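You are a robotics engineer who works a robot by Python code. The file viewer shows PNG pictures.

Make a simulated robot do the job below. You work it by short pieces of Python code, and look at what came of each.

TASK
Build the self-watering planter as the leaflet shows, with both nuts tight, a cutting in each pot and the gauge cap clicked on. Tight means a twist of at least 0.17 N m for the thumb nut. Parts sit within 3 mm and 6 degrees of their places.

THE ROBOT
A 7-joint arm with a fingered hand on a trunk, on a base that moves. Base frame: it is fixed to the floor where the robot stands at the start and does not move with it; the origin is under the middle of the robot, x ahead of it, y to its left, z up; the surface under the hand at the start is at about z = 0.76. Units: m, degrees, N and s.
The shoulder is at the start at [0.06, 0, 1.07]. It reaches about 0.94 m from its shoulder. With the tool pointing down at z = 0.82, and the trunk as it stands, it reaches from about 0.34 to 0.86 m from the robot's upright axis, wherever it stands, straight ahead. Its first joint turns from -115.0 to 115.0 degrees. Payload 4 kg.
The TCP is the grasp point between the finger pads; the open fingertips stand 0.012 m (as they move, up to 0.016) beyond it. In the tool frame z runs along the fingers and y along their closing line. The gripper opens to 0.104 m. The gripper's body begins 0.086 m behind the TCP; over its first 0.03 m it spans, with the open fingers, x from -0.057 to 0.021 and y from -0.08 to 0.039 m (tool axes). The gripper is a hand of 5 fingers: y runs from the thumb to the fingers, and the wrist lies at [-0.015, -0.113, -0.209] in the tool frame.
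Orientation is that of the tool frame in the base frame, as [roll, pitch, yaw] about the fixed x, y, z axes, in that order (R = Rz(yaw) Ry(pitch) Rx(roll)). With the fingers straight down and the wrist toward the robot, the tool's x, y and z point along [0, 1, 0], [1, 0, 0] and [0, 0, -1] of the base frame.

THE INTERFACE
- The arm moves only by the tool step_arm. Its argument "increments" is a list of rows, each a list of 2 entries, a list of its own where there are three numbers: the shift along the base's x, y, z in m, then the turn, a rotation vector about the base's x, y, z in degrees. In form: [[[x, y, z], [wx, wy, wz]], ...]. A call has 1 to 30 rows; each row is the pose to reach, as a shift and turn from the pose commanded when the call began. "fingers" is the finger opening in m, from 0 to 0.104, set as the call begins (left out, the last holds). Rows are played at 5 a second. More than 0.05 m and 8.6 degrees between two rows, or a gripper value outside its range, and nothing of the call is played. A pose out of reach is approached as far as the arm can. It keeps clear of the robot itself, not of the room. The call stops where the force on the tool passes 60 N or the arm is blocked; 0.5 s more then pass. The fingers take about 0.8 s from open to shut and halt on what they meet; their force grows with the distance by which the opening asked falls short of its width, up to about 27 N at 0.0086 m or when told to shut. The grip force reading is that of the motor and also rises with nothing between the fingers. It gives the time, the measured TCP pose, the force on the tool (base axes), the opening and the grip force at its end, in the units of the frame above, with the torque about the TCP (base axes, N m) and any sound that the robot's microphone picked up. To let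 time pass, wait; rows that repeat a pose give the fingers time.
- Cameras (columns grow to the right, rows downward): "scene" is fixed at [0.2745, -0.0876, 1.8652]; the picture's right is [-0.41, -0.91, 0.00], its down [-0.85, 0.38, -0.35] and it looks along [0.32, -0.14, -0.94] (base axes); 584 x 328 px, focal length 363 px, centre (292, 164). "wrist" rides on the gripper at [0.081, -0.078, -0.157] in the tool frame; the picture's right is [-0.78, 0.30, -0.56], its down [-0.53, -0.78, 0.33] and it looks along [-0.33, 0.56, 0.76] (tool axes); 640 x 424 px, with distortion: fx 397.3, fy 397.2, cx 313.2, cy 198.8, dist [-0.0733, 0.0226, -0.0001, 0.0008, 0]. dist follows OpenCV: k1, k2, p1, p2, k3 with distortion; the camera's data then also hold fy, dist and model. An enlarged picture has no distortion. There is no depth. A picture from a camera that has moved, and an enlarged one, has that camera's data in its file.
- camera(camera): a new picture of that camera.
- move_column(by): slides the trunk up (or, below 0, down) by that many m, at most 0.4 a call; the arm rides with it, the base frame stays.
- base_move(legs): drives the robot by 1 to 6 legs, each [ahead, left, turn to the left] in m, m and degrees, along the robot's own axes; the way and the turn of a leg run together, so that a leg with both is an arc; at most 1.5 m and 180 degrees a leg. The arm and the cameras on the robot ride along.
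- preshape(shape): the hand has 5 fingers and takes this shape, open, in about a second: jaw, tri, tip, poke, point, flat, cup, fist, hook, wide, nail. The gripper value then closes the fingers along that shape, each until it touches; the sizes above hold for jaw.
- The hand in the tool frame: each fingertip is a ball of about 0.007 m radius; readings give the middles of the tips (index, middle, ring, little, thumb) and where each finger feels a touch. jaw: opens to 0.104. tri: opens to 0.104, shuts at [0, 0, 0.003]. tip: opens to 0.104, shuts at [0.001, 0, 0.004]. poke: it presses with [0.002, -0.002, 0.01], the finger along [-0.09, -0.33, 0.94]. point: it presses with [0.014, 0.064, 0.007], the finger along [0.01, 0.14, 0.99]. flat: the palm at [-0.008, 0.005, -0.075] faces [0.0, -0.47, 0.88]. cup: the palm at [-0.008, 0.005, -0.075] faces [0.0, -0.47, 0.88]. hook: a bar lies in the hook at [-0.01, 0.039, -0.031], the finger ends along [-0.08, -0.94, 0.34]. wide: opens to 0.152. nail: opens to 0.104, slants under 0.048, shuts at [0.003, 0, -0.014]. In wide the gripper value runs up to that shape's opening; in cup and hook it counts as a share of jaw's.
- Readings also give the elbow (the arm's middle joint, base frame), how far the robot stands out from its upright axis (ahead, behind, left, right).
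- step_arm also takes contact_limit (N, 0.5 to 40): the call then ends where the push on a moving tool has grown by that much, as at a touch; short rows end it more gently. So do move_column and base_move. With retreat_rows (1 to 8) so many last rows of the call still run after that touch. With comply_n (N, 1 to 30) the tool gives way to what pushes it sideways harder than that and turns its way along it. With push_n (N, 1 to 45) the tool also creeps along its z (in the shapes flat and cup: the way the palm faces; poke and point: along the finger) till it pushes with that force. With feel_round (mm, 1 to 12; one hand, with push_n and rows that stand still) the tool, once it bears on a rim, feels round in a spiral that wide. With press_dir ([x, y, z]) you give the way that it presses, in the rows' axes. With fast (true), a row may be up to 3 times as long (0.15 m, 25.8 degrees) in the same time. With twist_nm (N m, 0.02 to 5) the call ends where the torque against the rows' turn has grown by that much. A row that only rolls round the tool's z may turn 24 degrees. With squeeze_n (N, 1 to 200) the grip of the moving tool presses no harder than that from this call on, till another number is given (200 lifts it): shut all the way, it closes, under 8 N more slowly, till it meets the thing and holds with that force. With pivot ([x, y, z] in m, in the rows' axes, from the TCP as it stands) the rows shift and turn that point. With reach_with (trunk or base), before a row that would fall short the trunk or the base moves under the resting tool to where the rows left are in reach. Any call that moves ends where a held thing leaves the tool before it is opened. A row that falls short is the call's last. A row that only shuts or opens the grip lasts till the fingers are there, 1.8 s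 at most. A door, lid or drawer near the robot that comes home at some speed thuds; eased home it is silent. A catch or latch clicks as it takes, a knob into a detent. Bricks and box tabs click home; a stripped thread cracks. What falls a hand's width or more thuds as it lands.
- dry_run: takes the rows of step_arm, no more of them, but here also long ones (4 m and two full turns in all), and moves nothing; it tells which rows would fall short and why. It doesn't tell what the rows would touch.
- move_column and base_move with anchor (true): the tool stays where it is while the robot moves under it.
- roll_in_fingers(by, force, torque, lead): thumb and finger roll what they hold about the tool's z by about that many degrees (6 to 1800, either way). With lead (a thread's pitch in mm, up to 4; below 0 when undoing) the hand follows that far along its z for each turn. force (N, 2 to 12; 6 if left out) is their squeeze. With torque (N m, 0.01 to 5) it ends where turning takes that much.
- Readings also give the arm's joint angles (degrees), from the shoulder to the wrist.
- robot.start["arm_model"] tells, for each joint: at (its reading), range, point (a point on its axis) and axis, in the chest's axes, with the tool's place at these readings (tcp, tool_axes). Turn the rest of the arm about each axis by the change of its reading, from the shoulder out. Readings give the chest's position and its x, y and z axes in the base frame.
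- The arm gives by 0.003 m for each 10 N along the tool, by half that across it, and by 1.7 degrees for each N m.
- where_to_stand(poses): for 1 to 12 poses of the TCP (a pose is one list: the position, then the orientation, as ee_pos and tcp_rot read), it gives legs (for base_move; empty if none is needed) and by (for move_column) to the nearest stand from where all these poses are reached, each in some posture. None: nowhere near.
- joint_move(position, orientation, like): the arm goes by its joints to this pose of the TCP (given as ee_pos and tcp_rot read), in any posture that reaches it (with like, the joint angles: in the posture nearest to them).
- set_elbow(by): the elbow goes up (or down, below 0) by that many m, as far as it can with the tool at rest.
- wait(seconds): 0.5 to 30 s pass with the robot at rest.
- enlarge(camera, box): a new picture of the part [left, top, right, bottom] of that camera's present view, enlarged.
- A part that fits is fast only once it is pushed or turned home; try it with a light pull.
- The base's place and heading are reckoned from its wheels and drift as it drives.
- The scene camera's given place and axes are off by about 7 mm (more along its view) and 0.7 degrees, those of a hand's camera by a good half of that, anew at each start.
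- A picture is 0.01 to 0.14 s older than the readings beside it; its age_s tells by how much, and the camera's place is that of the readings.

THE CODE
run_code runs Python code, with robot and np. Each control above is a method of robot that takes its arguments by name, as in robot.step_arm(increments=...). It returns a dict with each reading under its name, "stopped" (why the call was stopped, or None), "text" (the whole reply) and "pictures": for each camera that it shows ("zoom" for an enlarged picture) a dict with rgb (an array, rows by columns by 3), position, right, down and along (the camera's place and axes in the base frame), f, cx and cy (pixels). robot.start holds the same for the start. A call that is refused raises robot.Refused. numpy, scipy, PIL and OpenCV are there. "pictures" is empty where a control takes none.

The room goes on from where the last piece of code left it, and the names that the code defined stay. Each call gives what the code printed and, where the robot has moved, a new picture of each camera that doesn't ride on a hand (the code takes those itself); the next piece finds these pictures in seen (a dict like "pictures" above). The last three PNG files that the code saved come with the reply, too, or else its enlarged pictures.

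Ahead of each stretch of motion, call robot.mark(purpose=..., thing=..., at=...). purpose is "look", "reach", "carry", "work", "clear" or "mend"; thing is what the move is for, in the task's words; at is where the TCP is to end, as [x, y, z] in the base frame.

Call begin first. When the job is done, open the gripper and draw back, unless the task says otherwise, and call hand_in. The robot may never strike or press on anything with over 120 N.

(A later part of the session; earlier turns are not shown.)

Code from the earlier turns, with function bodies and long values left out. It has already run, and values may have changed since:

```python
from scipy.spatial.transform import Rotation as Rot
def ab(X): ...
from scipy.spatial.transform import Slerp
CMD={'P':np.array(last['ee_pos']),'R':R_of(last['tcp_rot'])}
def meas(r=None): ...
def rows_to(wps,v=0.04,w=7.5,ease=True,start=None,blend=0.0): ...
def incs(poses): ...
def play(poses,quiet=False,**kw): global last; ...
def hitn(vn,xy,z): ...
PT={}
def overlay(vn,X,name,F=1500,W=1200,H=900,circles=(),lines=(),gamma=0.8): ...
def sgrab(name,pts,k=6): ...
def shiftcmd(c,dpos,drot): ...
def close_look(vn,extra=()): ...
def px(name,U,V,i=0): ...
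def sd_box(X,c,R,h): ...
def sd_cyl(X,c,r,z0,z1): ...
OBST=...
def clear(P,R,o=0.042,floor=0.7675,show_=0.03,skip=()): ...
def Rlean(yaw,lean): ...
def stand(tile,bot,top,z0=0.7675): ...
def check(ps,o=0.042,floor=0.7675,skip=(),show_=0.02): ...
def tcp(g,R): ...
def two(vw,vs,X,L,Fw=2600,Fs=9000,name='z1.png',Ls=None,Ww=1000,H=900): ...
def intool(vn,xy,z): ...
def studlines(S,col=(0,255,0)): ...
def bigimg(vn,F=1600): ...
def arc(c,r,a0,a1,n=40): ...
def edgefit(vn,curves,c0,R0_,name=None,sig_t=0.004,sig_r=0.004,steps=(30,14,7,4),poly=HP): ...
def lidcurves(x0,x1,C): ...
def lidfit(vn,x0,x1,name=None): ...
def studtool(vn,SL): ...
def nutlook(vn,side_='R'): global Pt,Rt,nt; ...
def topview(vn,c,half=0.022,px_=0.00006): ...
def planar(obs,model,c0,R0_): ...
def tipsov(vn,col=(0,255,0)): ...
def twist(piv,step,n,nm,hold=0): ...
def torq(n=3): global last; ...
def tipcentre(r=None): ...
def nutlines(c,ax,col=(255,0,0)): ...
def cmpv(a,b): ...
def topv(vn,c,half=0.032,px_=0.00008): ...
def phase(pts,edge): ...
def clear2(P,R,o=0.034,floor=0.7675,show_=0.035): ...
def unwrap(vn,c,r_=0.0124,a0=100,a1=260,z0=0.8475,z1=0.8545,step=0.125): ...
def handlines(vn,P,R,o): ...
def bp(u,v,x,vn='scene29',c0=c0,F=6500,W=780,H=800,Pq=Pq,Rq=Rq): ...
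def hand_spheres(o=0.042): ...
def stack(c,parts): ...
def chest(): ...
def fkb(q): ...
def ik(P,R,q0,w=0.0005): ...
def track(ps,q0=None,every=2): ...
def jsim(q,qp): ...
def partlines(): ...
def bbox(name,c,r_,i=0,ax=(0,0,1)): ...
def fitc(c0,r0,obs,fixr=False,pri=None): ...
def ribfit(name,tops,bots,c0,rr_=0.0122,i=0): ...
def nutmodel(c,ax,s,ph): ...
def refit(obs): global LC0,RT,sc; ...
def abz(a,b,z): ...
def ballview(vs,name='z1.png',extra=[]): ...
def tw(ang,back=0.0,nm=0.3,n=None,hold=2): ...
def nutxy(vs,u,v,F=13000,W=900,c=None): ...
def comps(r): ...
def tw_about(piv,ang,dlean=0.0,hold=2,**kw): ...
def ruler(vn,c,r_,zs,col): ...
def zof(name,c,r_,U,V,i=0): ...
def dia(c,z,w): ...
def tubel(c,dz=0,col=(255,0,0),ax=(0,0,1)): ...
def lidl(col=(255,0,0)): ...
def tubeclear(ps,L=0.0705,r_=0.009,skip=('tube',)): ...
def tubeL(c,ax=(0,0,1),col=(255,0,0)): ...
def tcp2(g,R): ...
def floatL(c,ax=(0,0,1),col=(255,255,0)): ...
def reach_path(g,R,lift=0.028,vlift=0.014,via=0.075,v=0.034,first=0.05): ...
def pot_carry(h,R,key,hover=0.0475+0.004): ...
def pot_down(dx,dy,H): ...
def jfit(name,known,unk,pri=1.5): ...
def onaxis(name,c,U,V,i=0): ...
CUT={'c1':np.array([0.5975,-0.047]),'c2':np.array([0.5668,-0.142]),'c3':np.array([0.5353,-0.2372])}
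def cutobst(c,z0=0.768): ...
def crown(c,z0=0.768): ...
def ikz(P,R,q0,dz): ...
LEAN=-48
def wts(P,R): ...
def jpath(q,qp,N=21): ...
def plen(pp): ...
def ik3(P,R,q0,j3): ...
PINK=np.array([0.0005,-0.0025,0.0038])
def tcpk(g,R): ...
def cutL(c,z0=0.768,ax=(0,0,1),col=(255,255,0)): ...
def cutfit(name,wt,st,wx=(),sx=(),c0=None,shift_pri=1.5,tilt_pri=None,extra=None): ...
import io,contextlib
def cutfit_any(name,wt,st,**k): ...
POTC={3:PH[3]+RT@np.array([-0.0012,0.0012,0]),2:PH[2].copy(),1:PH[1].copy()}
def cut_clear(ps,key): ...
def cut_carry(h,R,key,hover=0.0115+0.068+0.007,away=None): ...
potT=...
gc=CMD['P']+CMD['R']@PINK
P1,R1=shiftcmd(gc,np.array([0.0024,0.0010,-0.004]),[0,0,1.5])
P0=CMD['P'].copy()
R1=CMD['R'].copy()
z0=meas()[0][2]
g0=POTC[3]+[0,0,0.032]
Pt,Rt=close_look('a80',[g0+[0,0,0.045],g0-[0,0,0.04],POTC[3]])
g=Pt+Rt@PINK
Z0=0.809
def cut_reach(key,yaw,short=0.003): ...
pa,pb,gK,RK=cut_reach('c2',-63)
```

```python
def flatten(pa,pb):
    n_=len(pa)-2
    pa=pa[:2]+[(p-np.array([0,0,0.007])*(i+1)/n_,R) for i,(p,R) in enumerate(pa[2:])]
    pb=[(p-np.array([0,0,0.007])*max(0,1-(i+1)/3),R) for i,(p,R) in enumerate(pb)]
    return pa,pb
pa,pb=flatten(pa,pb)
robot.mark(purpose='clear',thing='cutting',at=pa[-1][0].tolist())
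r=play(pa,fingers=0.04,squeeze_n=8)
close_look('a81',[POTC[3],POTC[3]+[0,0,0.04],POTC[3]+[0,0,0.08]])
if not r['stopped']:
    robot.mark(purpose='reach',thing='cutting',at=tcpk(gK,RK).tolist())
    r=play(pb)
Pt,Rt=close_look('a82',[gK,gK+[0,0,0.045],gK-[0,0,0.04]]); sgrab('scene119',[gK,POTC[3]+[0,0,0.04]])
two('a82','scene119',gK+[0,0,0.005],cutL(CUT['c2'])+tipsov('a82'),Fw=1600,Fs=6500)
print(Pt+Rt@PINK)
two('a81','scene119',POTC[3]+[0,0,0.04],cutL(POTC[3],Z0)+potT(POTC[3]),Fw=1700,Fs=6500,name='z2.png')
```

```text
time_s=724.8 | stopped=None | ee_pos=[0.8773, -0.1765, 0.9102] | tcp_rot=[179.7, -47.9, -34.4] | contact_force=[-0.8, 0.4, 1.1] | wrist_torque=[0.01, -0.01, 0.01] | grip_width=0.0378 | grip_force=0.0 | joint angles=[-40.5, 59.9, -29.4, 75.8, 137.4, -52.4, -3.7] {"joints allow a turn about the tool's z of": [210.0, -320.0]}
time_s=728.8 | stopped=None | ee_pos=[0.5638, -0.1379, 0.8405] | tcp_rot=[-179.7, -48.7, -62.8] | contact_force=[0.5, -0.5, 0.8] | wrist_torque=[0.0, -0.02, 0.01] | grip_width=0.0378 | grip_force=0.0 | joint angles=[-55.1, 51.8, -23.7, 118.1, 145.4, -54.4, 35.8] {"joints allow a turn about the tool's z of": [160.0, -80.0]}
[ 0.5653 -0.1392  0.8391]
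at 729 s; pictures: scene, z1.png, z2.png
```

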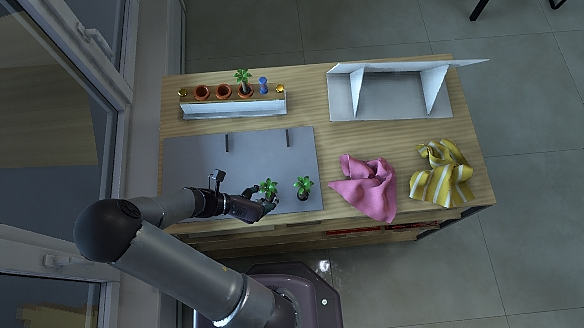

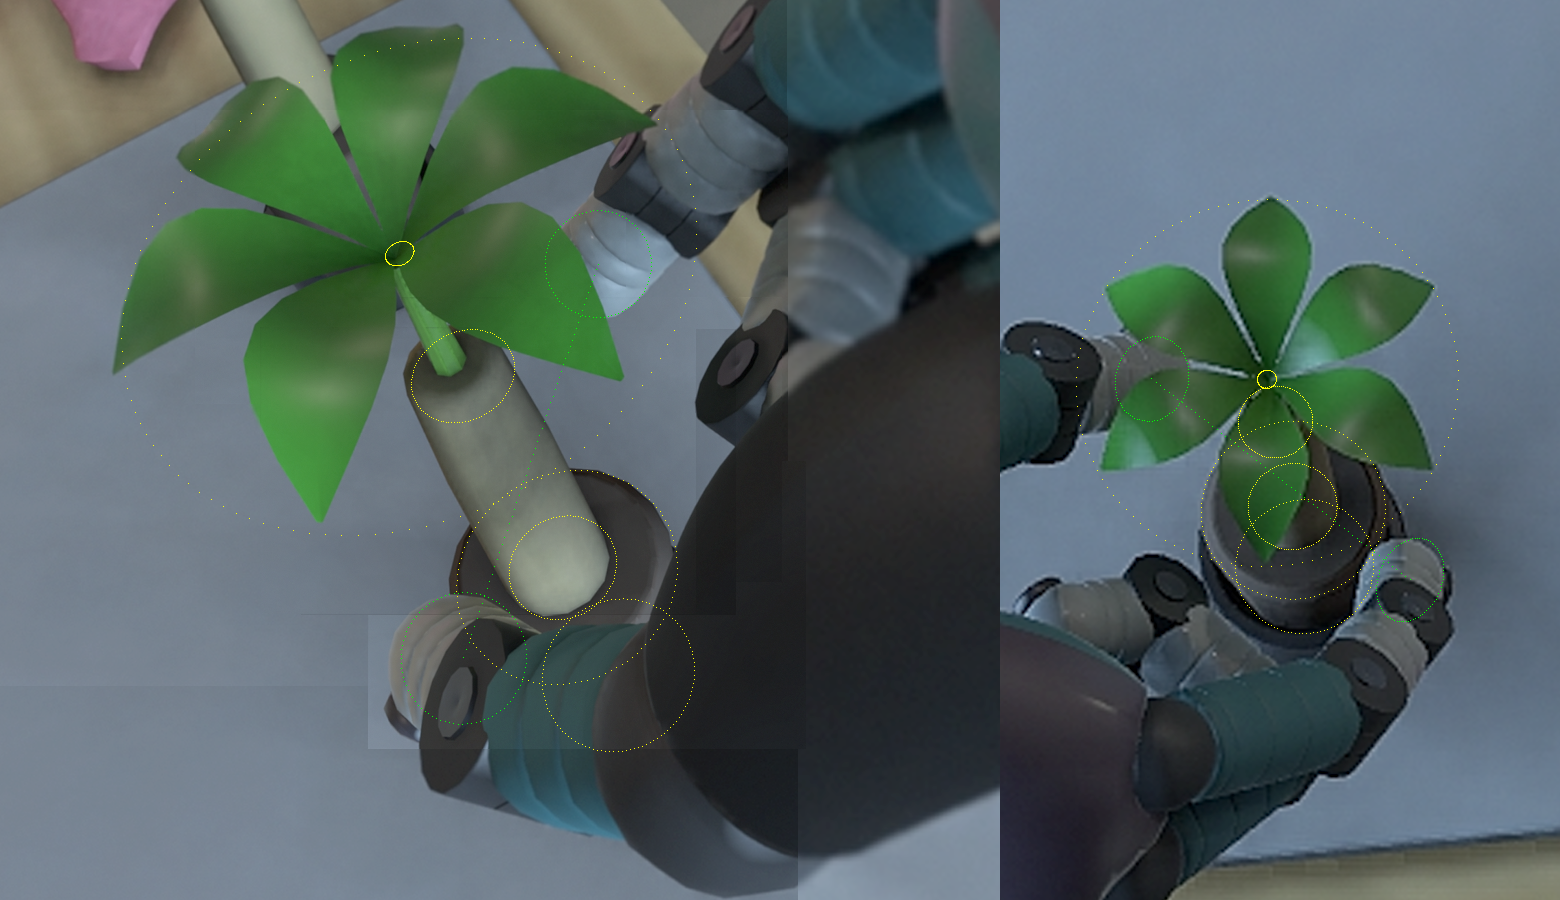

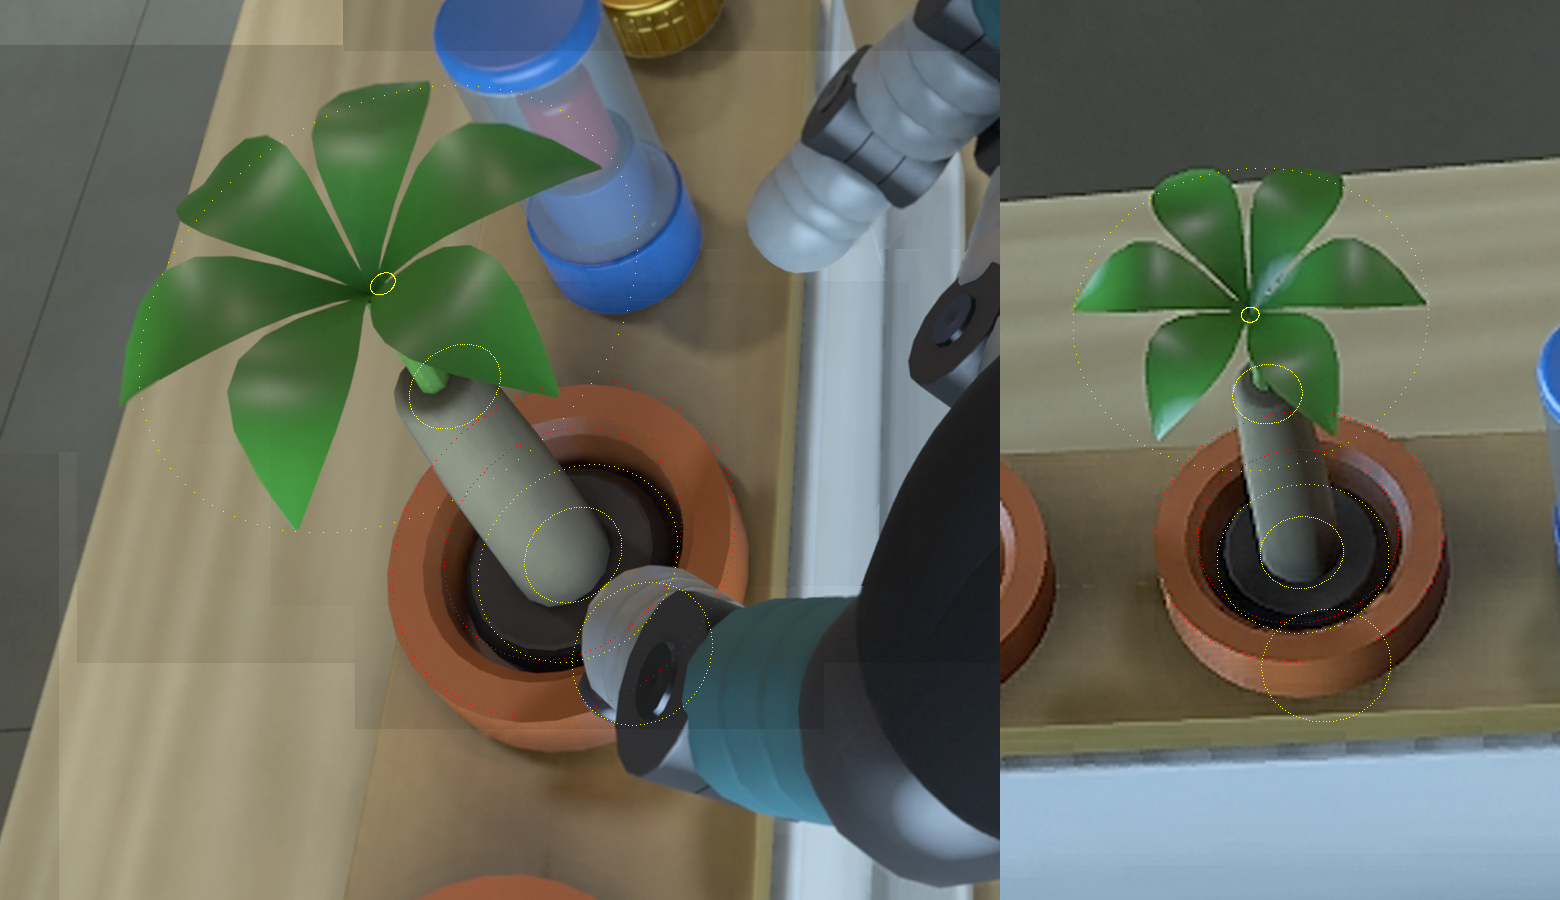

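```python
yb=RK[:,1]; fw=np.cross([0,0,1],yb)
P1=CMD['P']+fw*0.0037+yb*0.0003+[0,0,-0.0024]
r=play([(P1,RK),(P1,RK)],quiet=True)
r=play([(P1,RK)]*2,fingers=0,squeeze_n=8)
print(r['fingertips'])
Pt,Rt=close_look('a83',[gK,gK+[0,0,0.045],gK-[0,0,0.04]]); sgrab('scene120',[gK])
two('a83','scene120',gK+[0,0,0.005],cutL(CUT['c2'])+tipsov('a83'),Fw=1600,Fs=6500)
print(Pt+Rt@PINK)
```

```text
time_s=731.7 | stopped=None | ee_pos=[0.5643, -0.1423, 0.8383] | tcp_rot=[-179.7, -48.5, -62.8] | contact_force=[0.1, 0.0, -0.2] | wrist_torque=[0.05, -0.01, 0.01] | grip_width=0.008 | grip_force=8.1 | joint angles=[-54.6, 52.3, -23.9, 117.9, 145.1, -53.8, 35.7] {'mean force': [-0.12, 0.06, 0.26], 'touch': [[0.0007, 0.0038, 0.0035], None, None, None, [-0.0001, -0.0098, 0.0029]], "joints allow a turn about the tool's z of": [160.0, -80.0]}
[[0.0007, 0.0087, 0.004], [-0.0077, -0.0031, -0.0552], [-0.0244, -0.0071, -0.0631], [-0.0364, -0.0081, -0.0677], [-0.0005, -0.0137, 0.0034]]
[ 0.5675 -0.145   0.8372]
at 732 s; pictures: scene, z1.png
```

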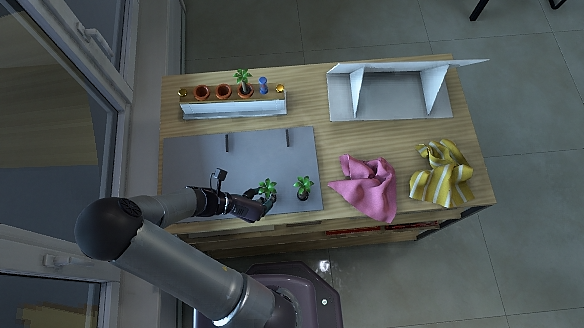

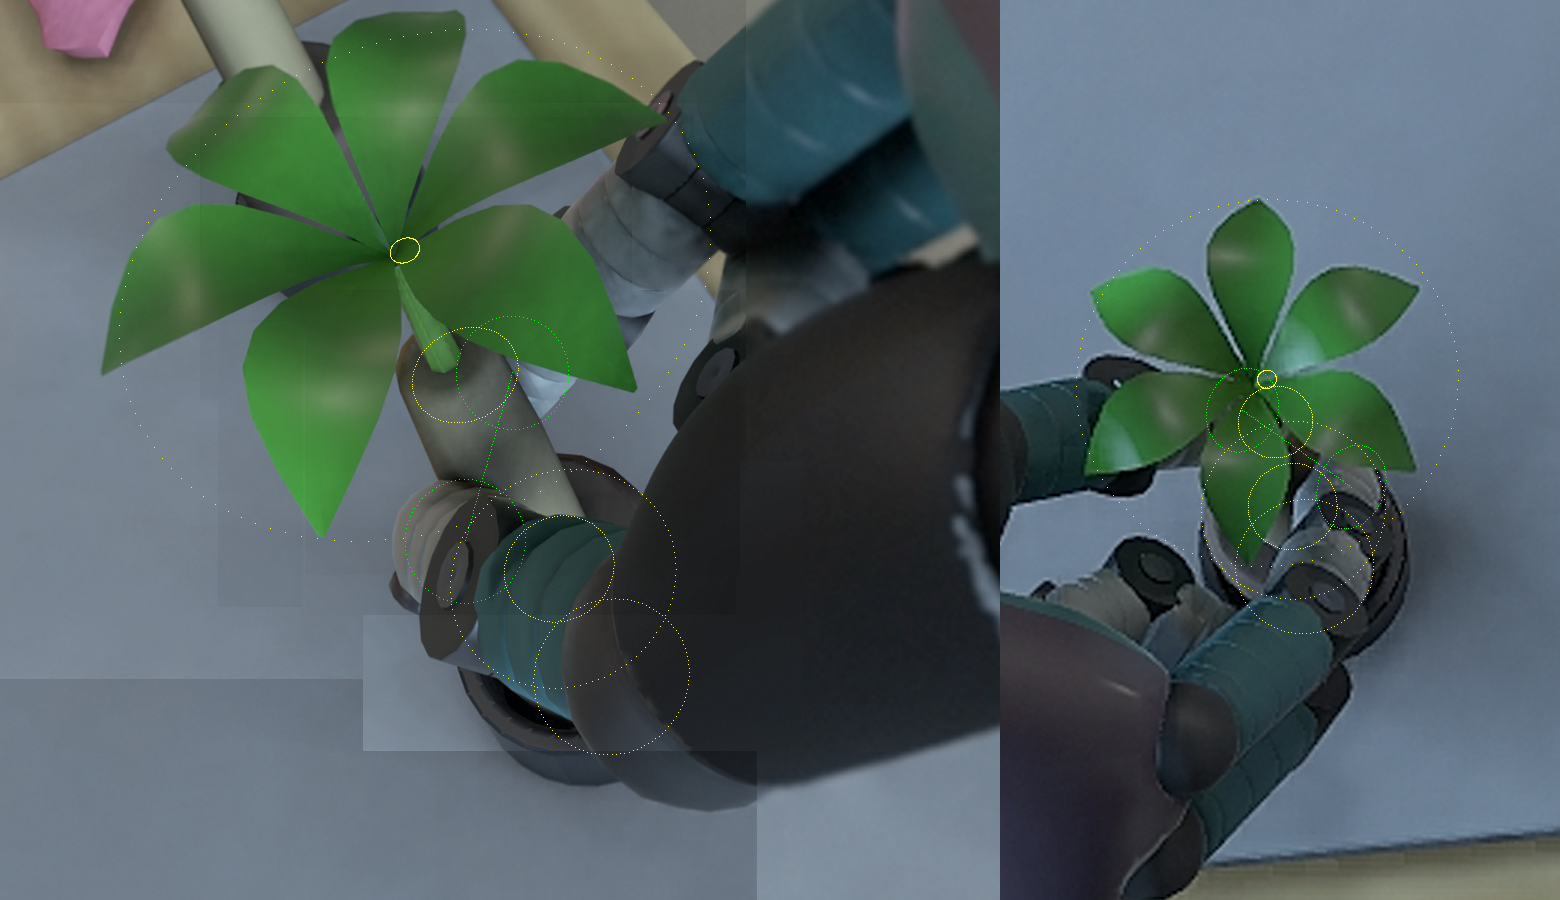

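```python
RQ2=Rot.from_rotvec(np.radians([1.0,0,0])).as_matrix()@Rlean(-63+32,LEAN)
buf=io.StringIO()
with contextlib.redirect_stdout(buf): ps=cut_carry(2,RQ2,'c2',away=[0.97,0.24,0])
txt=buf.getvalue(); print(txt)
Pe=ps[-1][0]; dn=[(Pe-[0,0,d],RQ2) for d in np.linspace(0,0.052,10)]
print('descent',check(dn,o=0.014,skip=('c2',),show_=0.03),cut_clear(dn,'c2'),'open',clear(dn[-1][0],RQ2,0.036,skip=('c2',)))
```

```text
0 [-54.  51. -24. 118. 146. -55.  34.] dq 1.0 err 0 0 elbow [0.48 0.13 1.29]
5 [-55.  43. -26. 112. 143. -64.  24.] dq 3.0 err 0 0 elbow [0.45 0.11 1.33]
10 [-51.  46. -27.  98. 137. -61.  11.] dq 3.0 err 0 0 elbow [0.47 0.11 1.32]
15 [-44.  53. -27.  80. 137. -57.  -3.] dq 5.0 err 0 0 elbow [0.51 0.09 1.29]
20 [-39.  63. -26.  62. 140. -58. -11.] dq 0.0 err 0 0 elbow [0.55 0.08 1.24]
21 hand {'k3': 13} cutting {'trough': 35, 'pot1': 35, 'pot2': 22, 'c3': 39, 'k3': 22}
[ 0.568 -0.143  0.841] [ 0.568 -0.143  0.848] [ 0.571 -0.142  0.87 ] [ 0.587 -0.138  0.884] [ 0.607 -0.133  0.898] [ 0.627 -0.129  0.909] [ 0.649 -0.129  0.915] [ 0.673 -0.13   0.918] [ 0.696 -0.131  0.922] [ 0.72  -0.131  0.926] [ 0.744 -0.132  0.93 ] [ 0.767 -0.133  0.933] [ 0.791 -0.134  0.937] [ 0.814 -0.134  0.941] [ 0.838 -0.135  0.944] [ 0.861 -0.134  0.944] [ 0.885 -0.134  0.944] [ 0.909 -0.133  0.944] [ 0.93  -0.132  0.937] [ 0.935 -0.132  0.928] [ 0.935 -0.132  0.928] every row is in reach
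fingertips at the last pose, as now bent (base frame): [[0.93, -0.142, 0.868], [0.893, -0.107, 0.901], [0.88, -0.095, 0.894], [0.871, -0.088, 0.889], [0.941, -0.122, 0.868]]

descent {'k3': 10, 'pot2': 14, 'trough': 27, 'pot1': 28, 'pot3': 30} {'trough': -31, 'tbase': 36, 'pot1': 29, 'pot2': -5, 'pot3': 28, 'k3': 11} open {'trough': 27, 'pot1': 20, 'pot2': 14, 'pot3': 23, 'k3': 14}
at 732 s; pictures: scene
```

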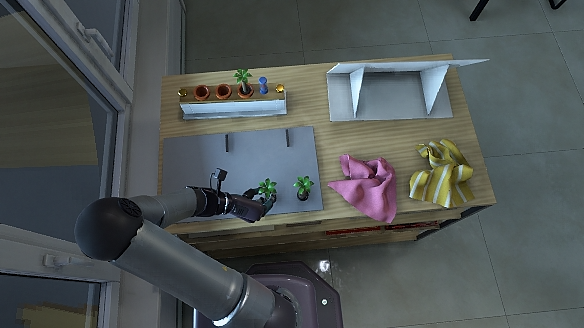

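```python
robot.mark(purpose='carry',thing='cutting',at=tcpk(POTC[2]+[0,0,0.036],RQ2).tolist())
r=play(ps)
g0=POTC[2]+[0,0,0.0865]
Pt,Rt=close_look('a84',[g0+[0,0,0.045],g0-[0,0,0.04],POTC[2]]); sgrab('scene121',[g0])
g=Pt+Rt@PINK; print(g)
two('a84','scene121',g0-[0,0,0.01],cutL(g,g[2]-0.0687)+potT(POTC[2]),Fw=1400,Fs=6500)
overlay('a84',POTC[2]+[0,0,0.015],'z2.png',F=3000,W=1000,H=900,lines=cutL(g,g[2]-0.0687)+potT(POTC[2]))
```

```text
time_s=736.6 | stopped=None | ee_pos=[0.9309, -0.1335, 0.9299] | tcp_rot=[-178.2, -47.6, -31.8] | contact_force=[0.7, 0.6, -0.7] | wrist_torque=[0.01, 0.01, -0.01] | grip_width=0.007 | grip_force=7.6 | joint angles=[-36.4, 61.3, -20.2, 63.3, 133.6, -59.4, -8.1] {'touch': [[0.0014, 0.0046, 0.0042], None, None, None, [0.0015, -0.0089, 0.0033]], "joints allow a turn about the tool's z of": [210.0, -360.0]}
[ 0.9339 -0.1324  0.9275]
at 737 s; pictures: scene, z1.png, z2.png
```

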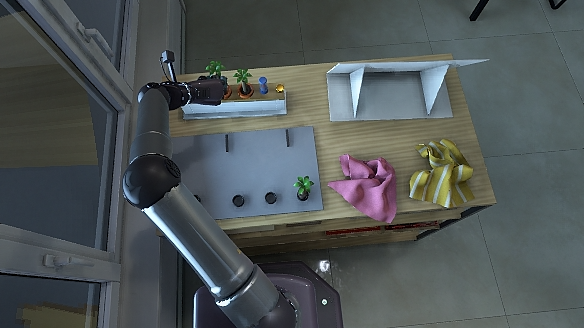

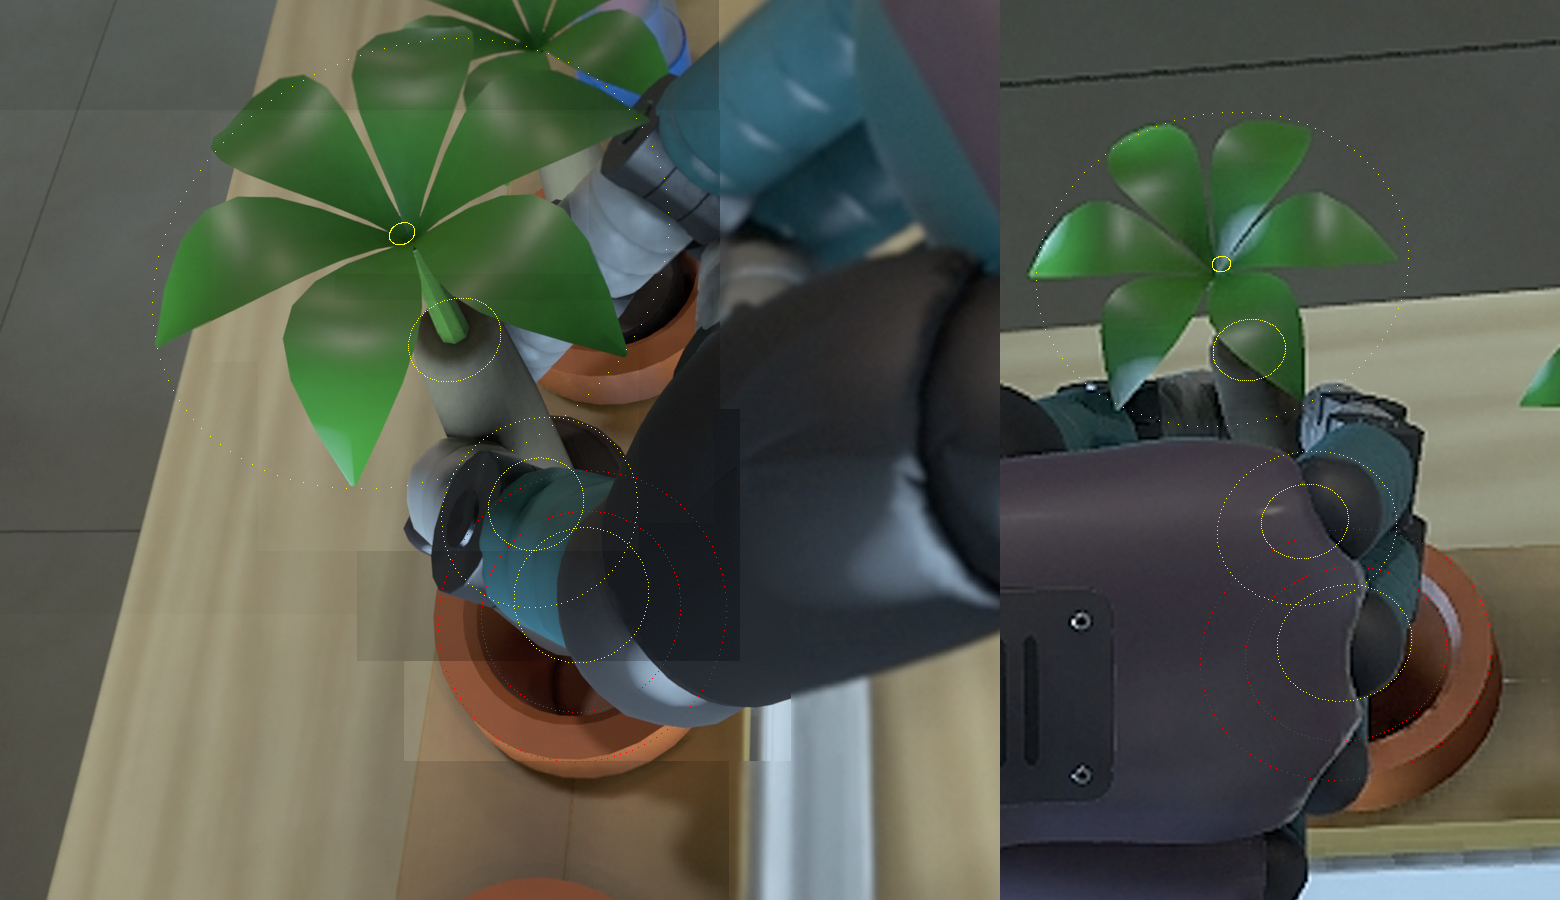

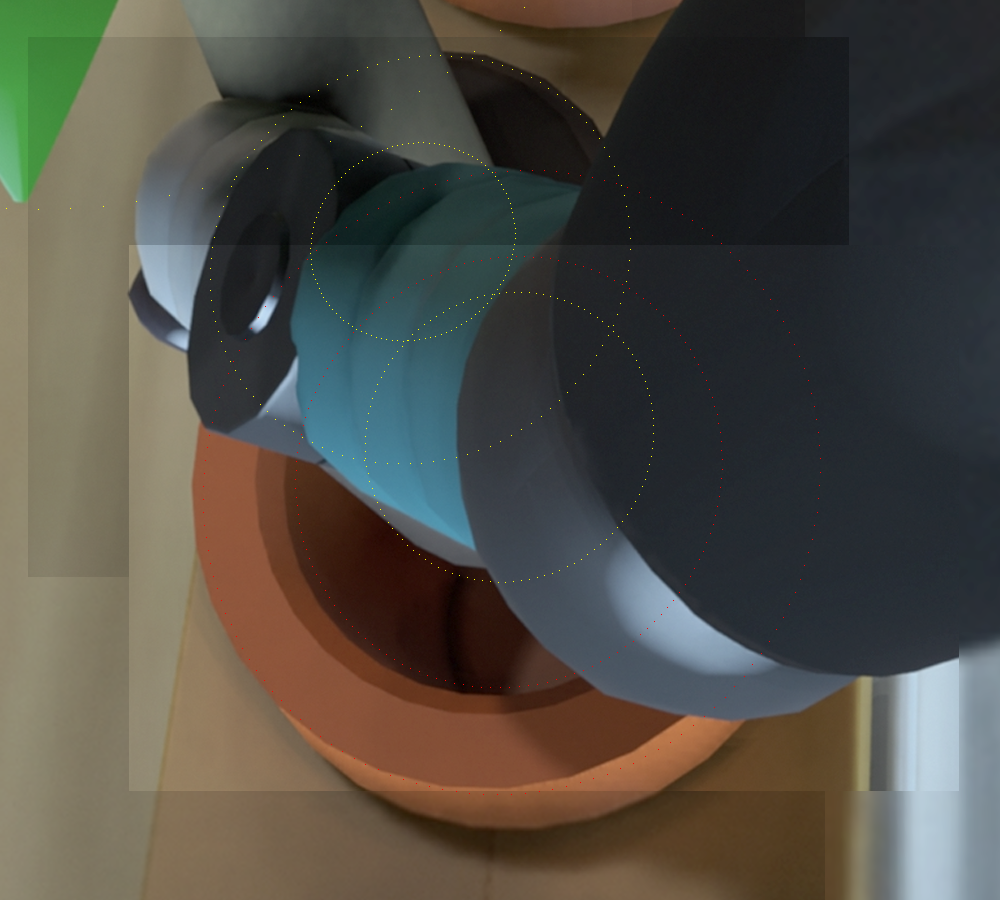

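```python
def cut_down(dpos,drot):
    gc=CMD['P']+CMD['R']@PINK; z0=meas()[0][2]
    P1,R1=shiftcmd(gc,np.r_[dpos,-0.003],drot)
    r=play([(P1,R1)]+[(P1-[0,0,d],R1) for d in (0.005,0.010,0.015,0.020,0.025,0.030,0.035,0.039,0.042,0.045,0.047,0.049,0.051,0.053,0.053)],contact_limit=2)
    print('went',z0-meas()[0][2]); return r
r=cut_down([0.002,0.0002],[0.8,0,0])
g0=POTC[2]+[0,0,0.036]
Pt,Rt=close_look('a85',[g0+[0,0,0.045],g0-[0,0,0.04],POTC[2]]); sgrab('scene122',[g0,PT['c3']])
g=Pt+Rt@PINK; print(g)
two('a85','scene122',g0,cutL(POTC[2],Z0)+potT(POTC[2]),Fw=1400,Fs=6500)
```

```text
time_s=740.0 | stopped=stopped in row 15: the force on the tool changed by as much as was asked; the commanded pose now lies on the row's line, as far along as the tool got | ee_pos=[0.9328, -0.133, 0.8792] | tcp_rot=[-177.6, -47.4, -32.1] | contact_force=[-0.3, 0.2, 1.3] | wrist_torque=[-0.02, 0.03, -0.04] | grip_width=0.0069 | grip_force=8.0 | joint angles=[-36.2, 66.8, -20.2, 61.9, 133.5, -56.9, -4.4] {'touch': [[0.0006, 0.0043, 0.004], None, None, None, [0.002, -0.0092, 0.0033]], "joints allow a turn about the tool's z of": [210.0, -340.0], 'stopped in row 15': "the force on the tool changed by as much as was asked; the commanded pose now lies on the row's line, as far along as the tool got"}
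went 0.05069999999999997
[ 0.9376 -0.1317  0.876 ]
at 740 s; pictures: scene, z1.png
```

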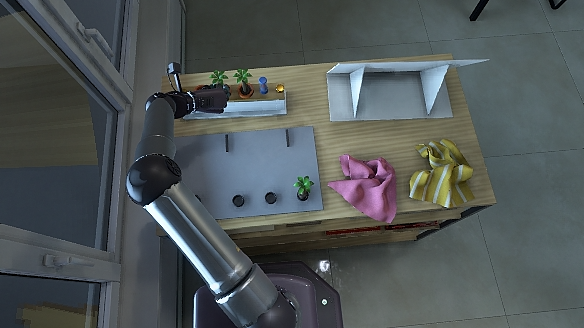

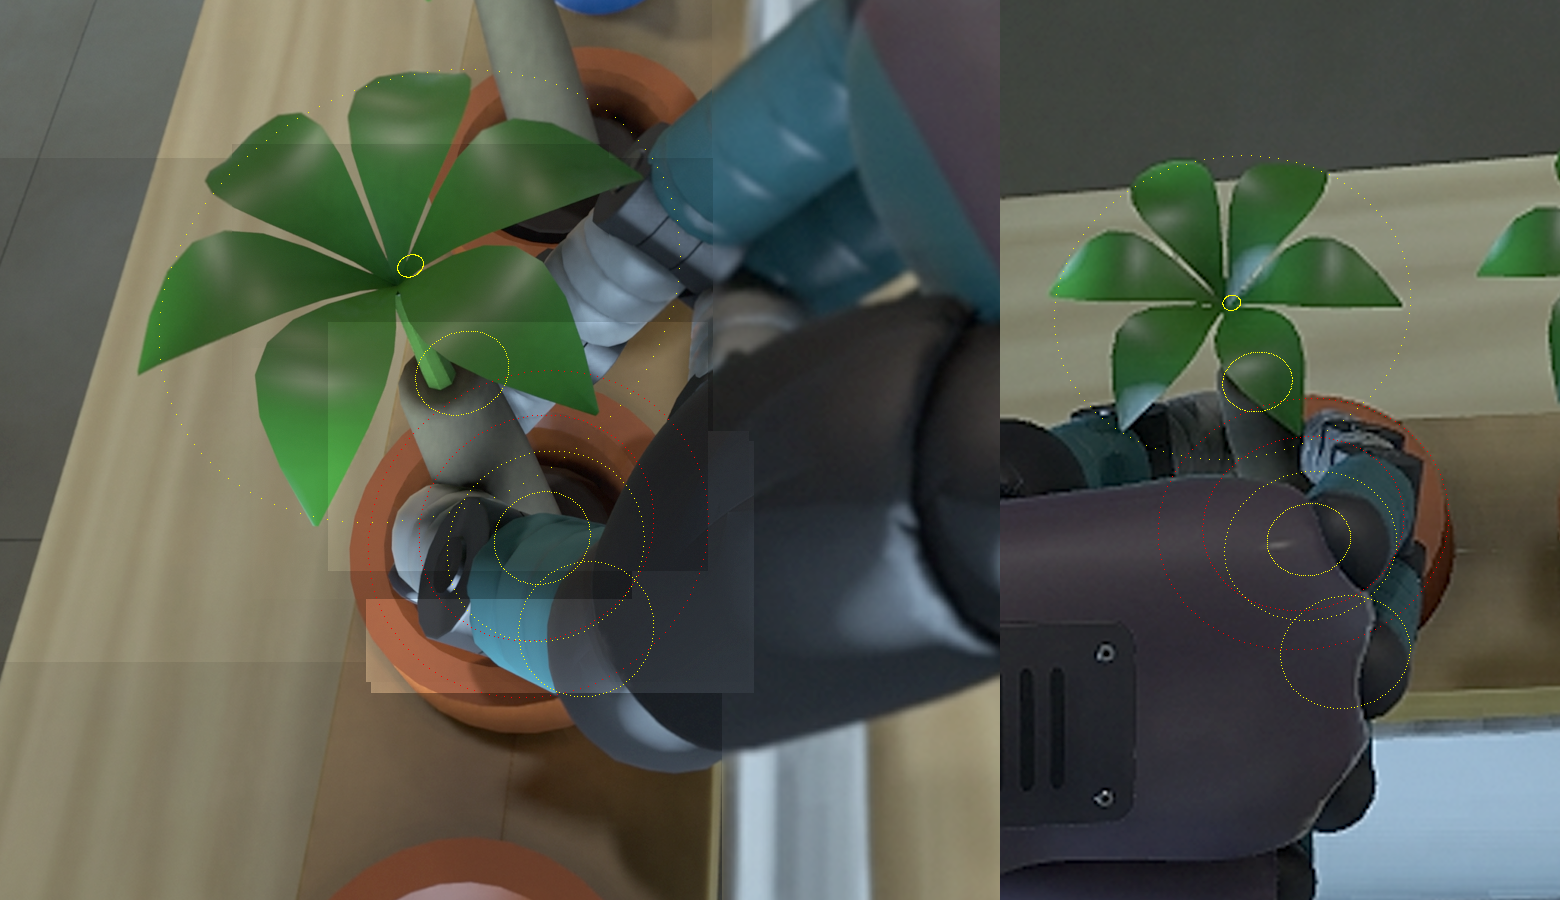

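```python
def leafdir(name,tipsuv,i=0,z=0.922):
    X=np.array([hitn(*px(name,*t,i),z) for t in tipsuv]); d=X[0]-X[1]; a=np.degrees(np.arctan2(d[1],d[0]))
    return X.mean(0).round(4),round((a-69.55+30)%60-30,1),np.linalg.norm(d).round(4)
print(leafdir('z1.png',[(1049,296),(1402,305)],1),POTC[2])
print(leafdir('z1.png',[(1121,430),(1327,176)],1))
print(leafdir('z1.png',[(317,527),(470,76)],0),leafdir('z1.png',[(138,374),(643,177)],0))
```

```text
(array([ 0.9368, -0.1314,  0.922 ]), np.float64(-4.5), np.float64(0.06)) [ 0.9351 -0.1322  0.8417]
(array([ 0.9366, -0.1312,  0.922 ]), np.float64(-4.8), np.float64(0.0594))
(array([ 0.9365, -0.1318,  0.922 ]), np.float64(-6.7), np.float64(0.0601)) (array([ 0.9375, -0.1326,  0.922 ]), np.float64(-5.0), np.float64(0.061))
at 740 s; pictures: none, as the robot has not moved
```

```python
gc=CMD['P']+CMD['R']@PINK
P1,R1=shiftcmd(gc,np.array([-0.0004,0,0.0003]),[0,0,4.6])
print(clear(P1,R1,0.04,skip=('c2',)))
sl=Slerp([0,1],Rot.from_matrix([CMD['R'],R1]))
r=play([((CMD['P']+P1)/2,sl(0.5).as_matrix()),(P1,R1),(P1,R1)])
Pt,Rt=close_look('a86',[g0+[0,0,0.045],g0-[0,0,0.04],POTC[2]]); sgrab('scene123',[g0,PT['c3']])
two('a86','scene123',g0,cutL(POTC[2],Z0)+potT(POTC[2]),Fw=1400,Fs=6500)
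OBST.pop('c2',None); OBST['k2']=cutobst(POTC[2],Z0); OBST['r2']=stack(np.r_[CUT['c2'],0],[(0.019,0.767,0.781)])
pa,pb,gK,RK=cut_reach('c3',-88)
```

```text
{'trough': 28, 'pot1': 19, 'pot2': 15, 'pot3': 22, 'k3': 9}
time_s=740.9 | stopped=None | ee_pos=[0.9324, -0.1329, 0.8795] | tcp_rot=[-177.2, -47.3, -28.0] | contact_force=[0.3, 0.1, -0.1] | wrist_torque=[-0.01, -0.01, -0.02] | grip_width=0.0067 | grip_force=7.8 | joint angles=[-36.6, 64.7, -20.7, 66.4, 130.8, -51.3, -4.1] {'touch': [[0.0009, 0.0042, 0.004], None, None, None, [0.0011, -0.0087, 0.0031]], "joints allow a turn about the tool's z of": [220.0, -320.0]}
0 [-37.  65. -21.  67. 130. -51.  -4.] dq 0.0 err 0 0 elbow [0.56 0.07 1.23]
5 [-40.  57. -21.  76. 129. -51.  -2.] dq 2.0 err 0 0 elbow [0.53 0.08 1.27]
10 [-44.  51. -21.  85. 134. -63.   7.] dq 3.0 err 0 0 elbow [0.5  0.09 1.3 ]
15 [-42.  48. -22.  93. 146. -74.  17.] dq 2.0 err 0 0 elbow [0.49 0.08 1.31]
20 [-39.  46. -25. 104. 156. -75.  26.] dq 4.0 err 0 0 elbow [0.49 0.06 1.32]
25 [-36.  54. -25. 110. 154. -61.  30.] dq 1.0 err 0 0 elbow [0.53 0.05 1.28]
27 [-35.  54. -26. 110. 154. -61.  30.] dq 0.0 err 0 0 elbow [0.53 0.05 1.28]
[ 0.936 -0.132  0.877] {'trough': 28, 'pot1': 19, 'pot2': 15, 'pot3': 22, 'k3': 9, 'k2': 10}
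[ 0.936 -0.132  0.877] {'trough': 28, 'pot1': 19, 'pot2': 15, 'pot3': 22, 'k3': 9, 'k2': 10}
[ 0.932 -0.13   0.882] {'pot1': 24, 'pot2': 19, 'pot3': 26, 'k3': 9, 'k2': 10}
[ 0.923 -0.126  0.891] {'pot2': 29, 'k3': 12, 'k2': 10}
[ 0.913 -0.122  0.901] {'k3': 17, 'k2': 9}
[ 0.904 -0.118  0.91 ] {'k3': 22, 'k2': 8}
[ 0.899 -0.116  0.915] {'k3': 25, 'k2': 9}
[ 0.888 -0.112  0.918] {'k2': 18}
[ 0.865 -0.104  0.925] {}
[ 0.841 -0.106  0.928] {}
[ 0.817 -0.115  0.927] {}
[ 0.793 -0.125  0.926] {}
[ 0.769 -0.134  0.926] {}
[ 0.745 -0.144  0.925] {}
[ 0.721 -0.153  0.924] {}
[ 0.697 -0.162  0.924] {}
[ 0.673 -0.172  0.923] {}
[ 0.648 -0.181  0.922] {}
[ 0.624 -0.19   0.922] {}
[ 0.6   -0.197  0.919] {'c3': 29}
[ 0.578 -0.194  0.909] {'c3': 16}
[ 0.556 -0.188  0.897] {'c3': 13}
[ 0.541 -0.191  0.882] {'c3': 14}
[ 0.535 -0.206  0.864] {'c3': 10}
[ 0.535 -0.225  0.847] {'c3': 12}
[ 0.535 -0.232  0.841] {'c3': 11}
[ 0.536 -0.235  0.838] {'c3': 11}
[ 0.536 -0.235  0.838] {'c3': 11}
every row is in reach
fingertips at the last pose, as now bent (base frame): [[0.525, -0.236, 0.84], [0.534, -0.183, 0.874], [0.536, -0.165, 0.867], [0.538, -0.153, 0.861], [0.548, -0.234, 0.84]]
at 741 s; pictures: scene, z1.png
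```

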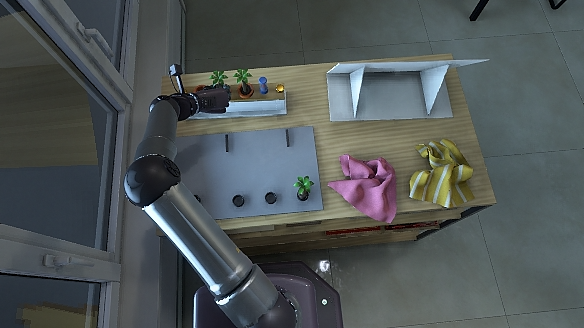

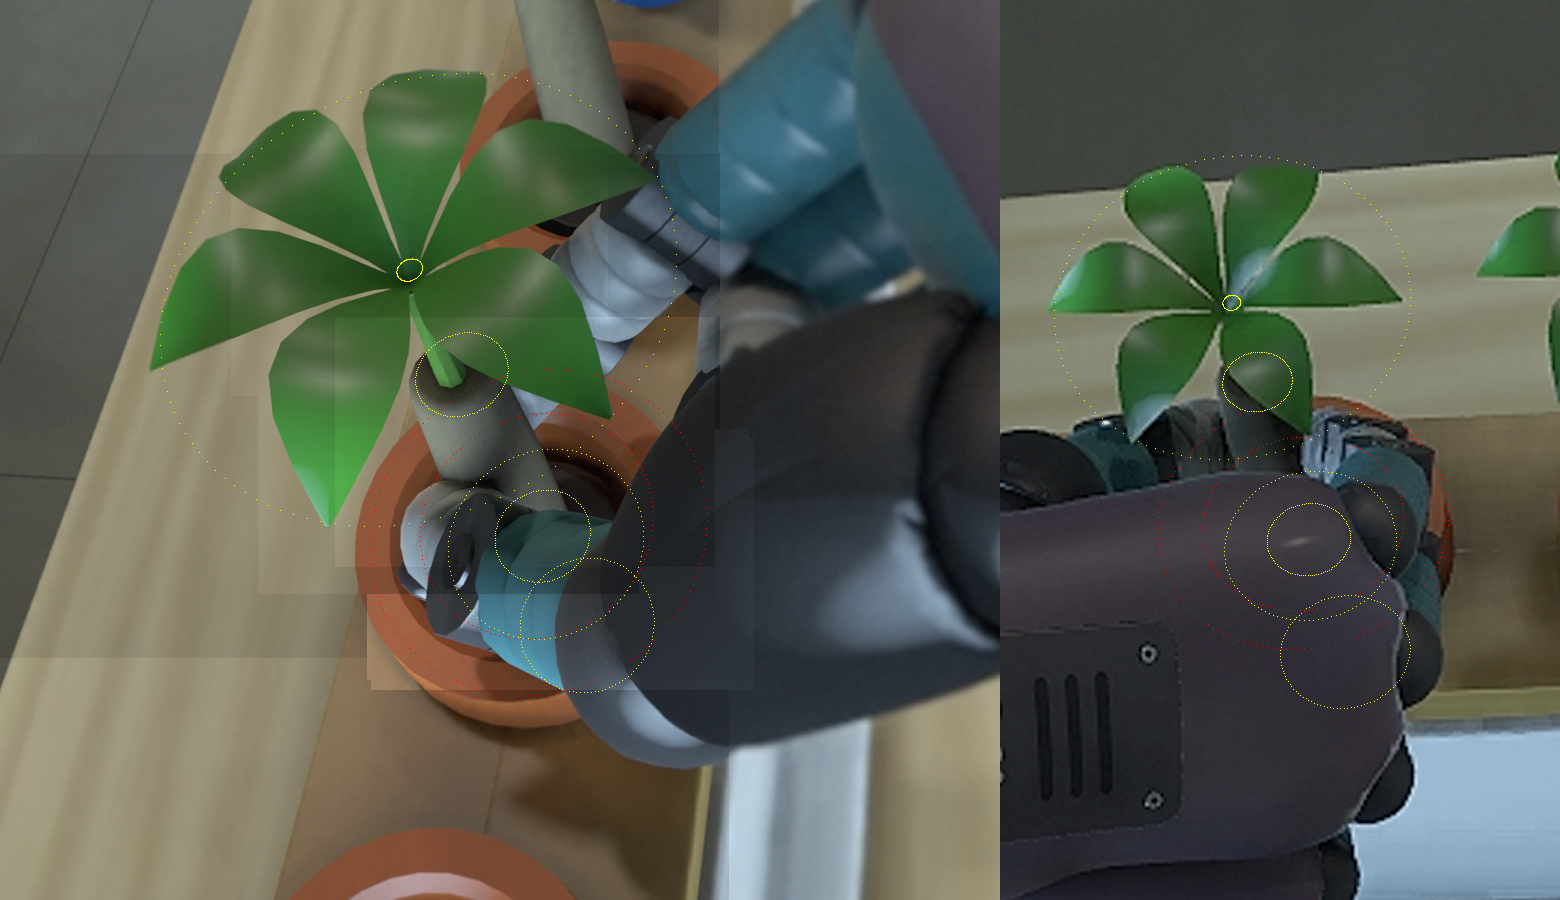

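```python
pa,pb=flatten(pa,pb)
robot.mark(purpose='clear',thing='cutting',at=pa[-1][0].tolist())
r=play(pa,fingers=0.038,squeeze_n=8)
close_look('a87',[POTC[2],POTC[2]+[0,0,0.04],POTC[2]+[0,0,0.08]])
if not r['stopped']:
    robot.mark(purpose='reach',thing='cutting',at=tcpk(gK,RK).tolist())
    r=play(pb)
Pt,Rt=close_look('a88',[gK,gK+[0,0,0.045],gK-[0,0,0.04]]); sgrab('scene124',[gK,POTC[3]+[0,0,0.04],POTC[2]+[0,0,0.04],POTC[1]])
two('a88','scene124',gK+[0,0,0.005],cutL(CUT['c3'])+tipsov('a88'),Fw=1600,Fs=6500)
print(Pt+Rt@PINK)
two('a87','scene124',POTC[2]+[0,0,0.04],cutL(POTC[2],Z0)+potT(POTC[2]),Fw=1700,Fs=6500,name='z2.png')
```

```text
time_s=743.6 | stopped=None | ee_pos=[0.8962, -0.1169, 0.9107] | tcp_rot=[-177.2, -47.3, -28.0] | contact_force=[0.1, 0.3, -0.4] | wrist_torque=[0.01, 0.02, -0.01] | grip_width=0.0389 | grip_force=0.0 | joint angles=[-40.4, 56.9, -21.3, 76.7, 128.9, -51.2, -1.2] {"joints allow a turn about the tool's z of": [220.0, -330.0]}
time_s=748.0 | stopped=None | ee_pos=[0.5333, -0.2307, 0.8405] | tcp_rot=[-179.5, -48.1, -88.7] | contact_force=[0.1, -0.3, 0.4] | wrist_torque=[0.0, 0.03, -0.01] | grip_width=0.0389 | grip_force=0.1 | joint angles=[-28.4, 52.0, -17.2, 109.7, 147.4, -63.8, 35.8] {"joints allow a turn about the tool's z of": [150.0, -240.0]}
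[ 0.5361 -0.2333  0.838 ]
at 748 s; pictures: scene, z1.png, z2.png
```

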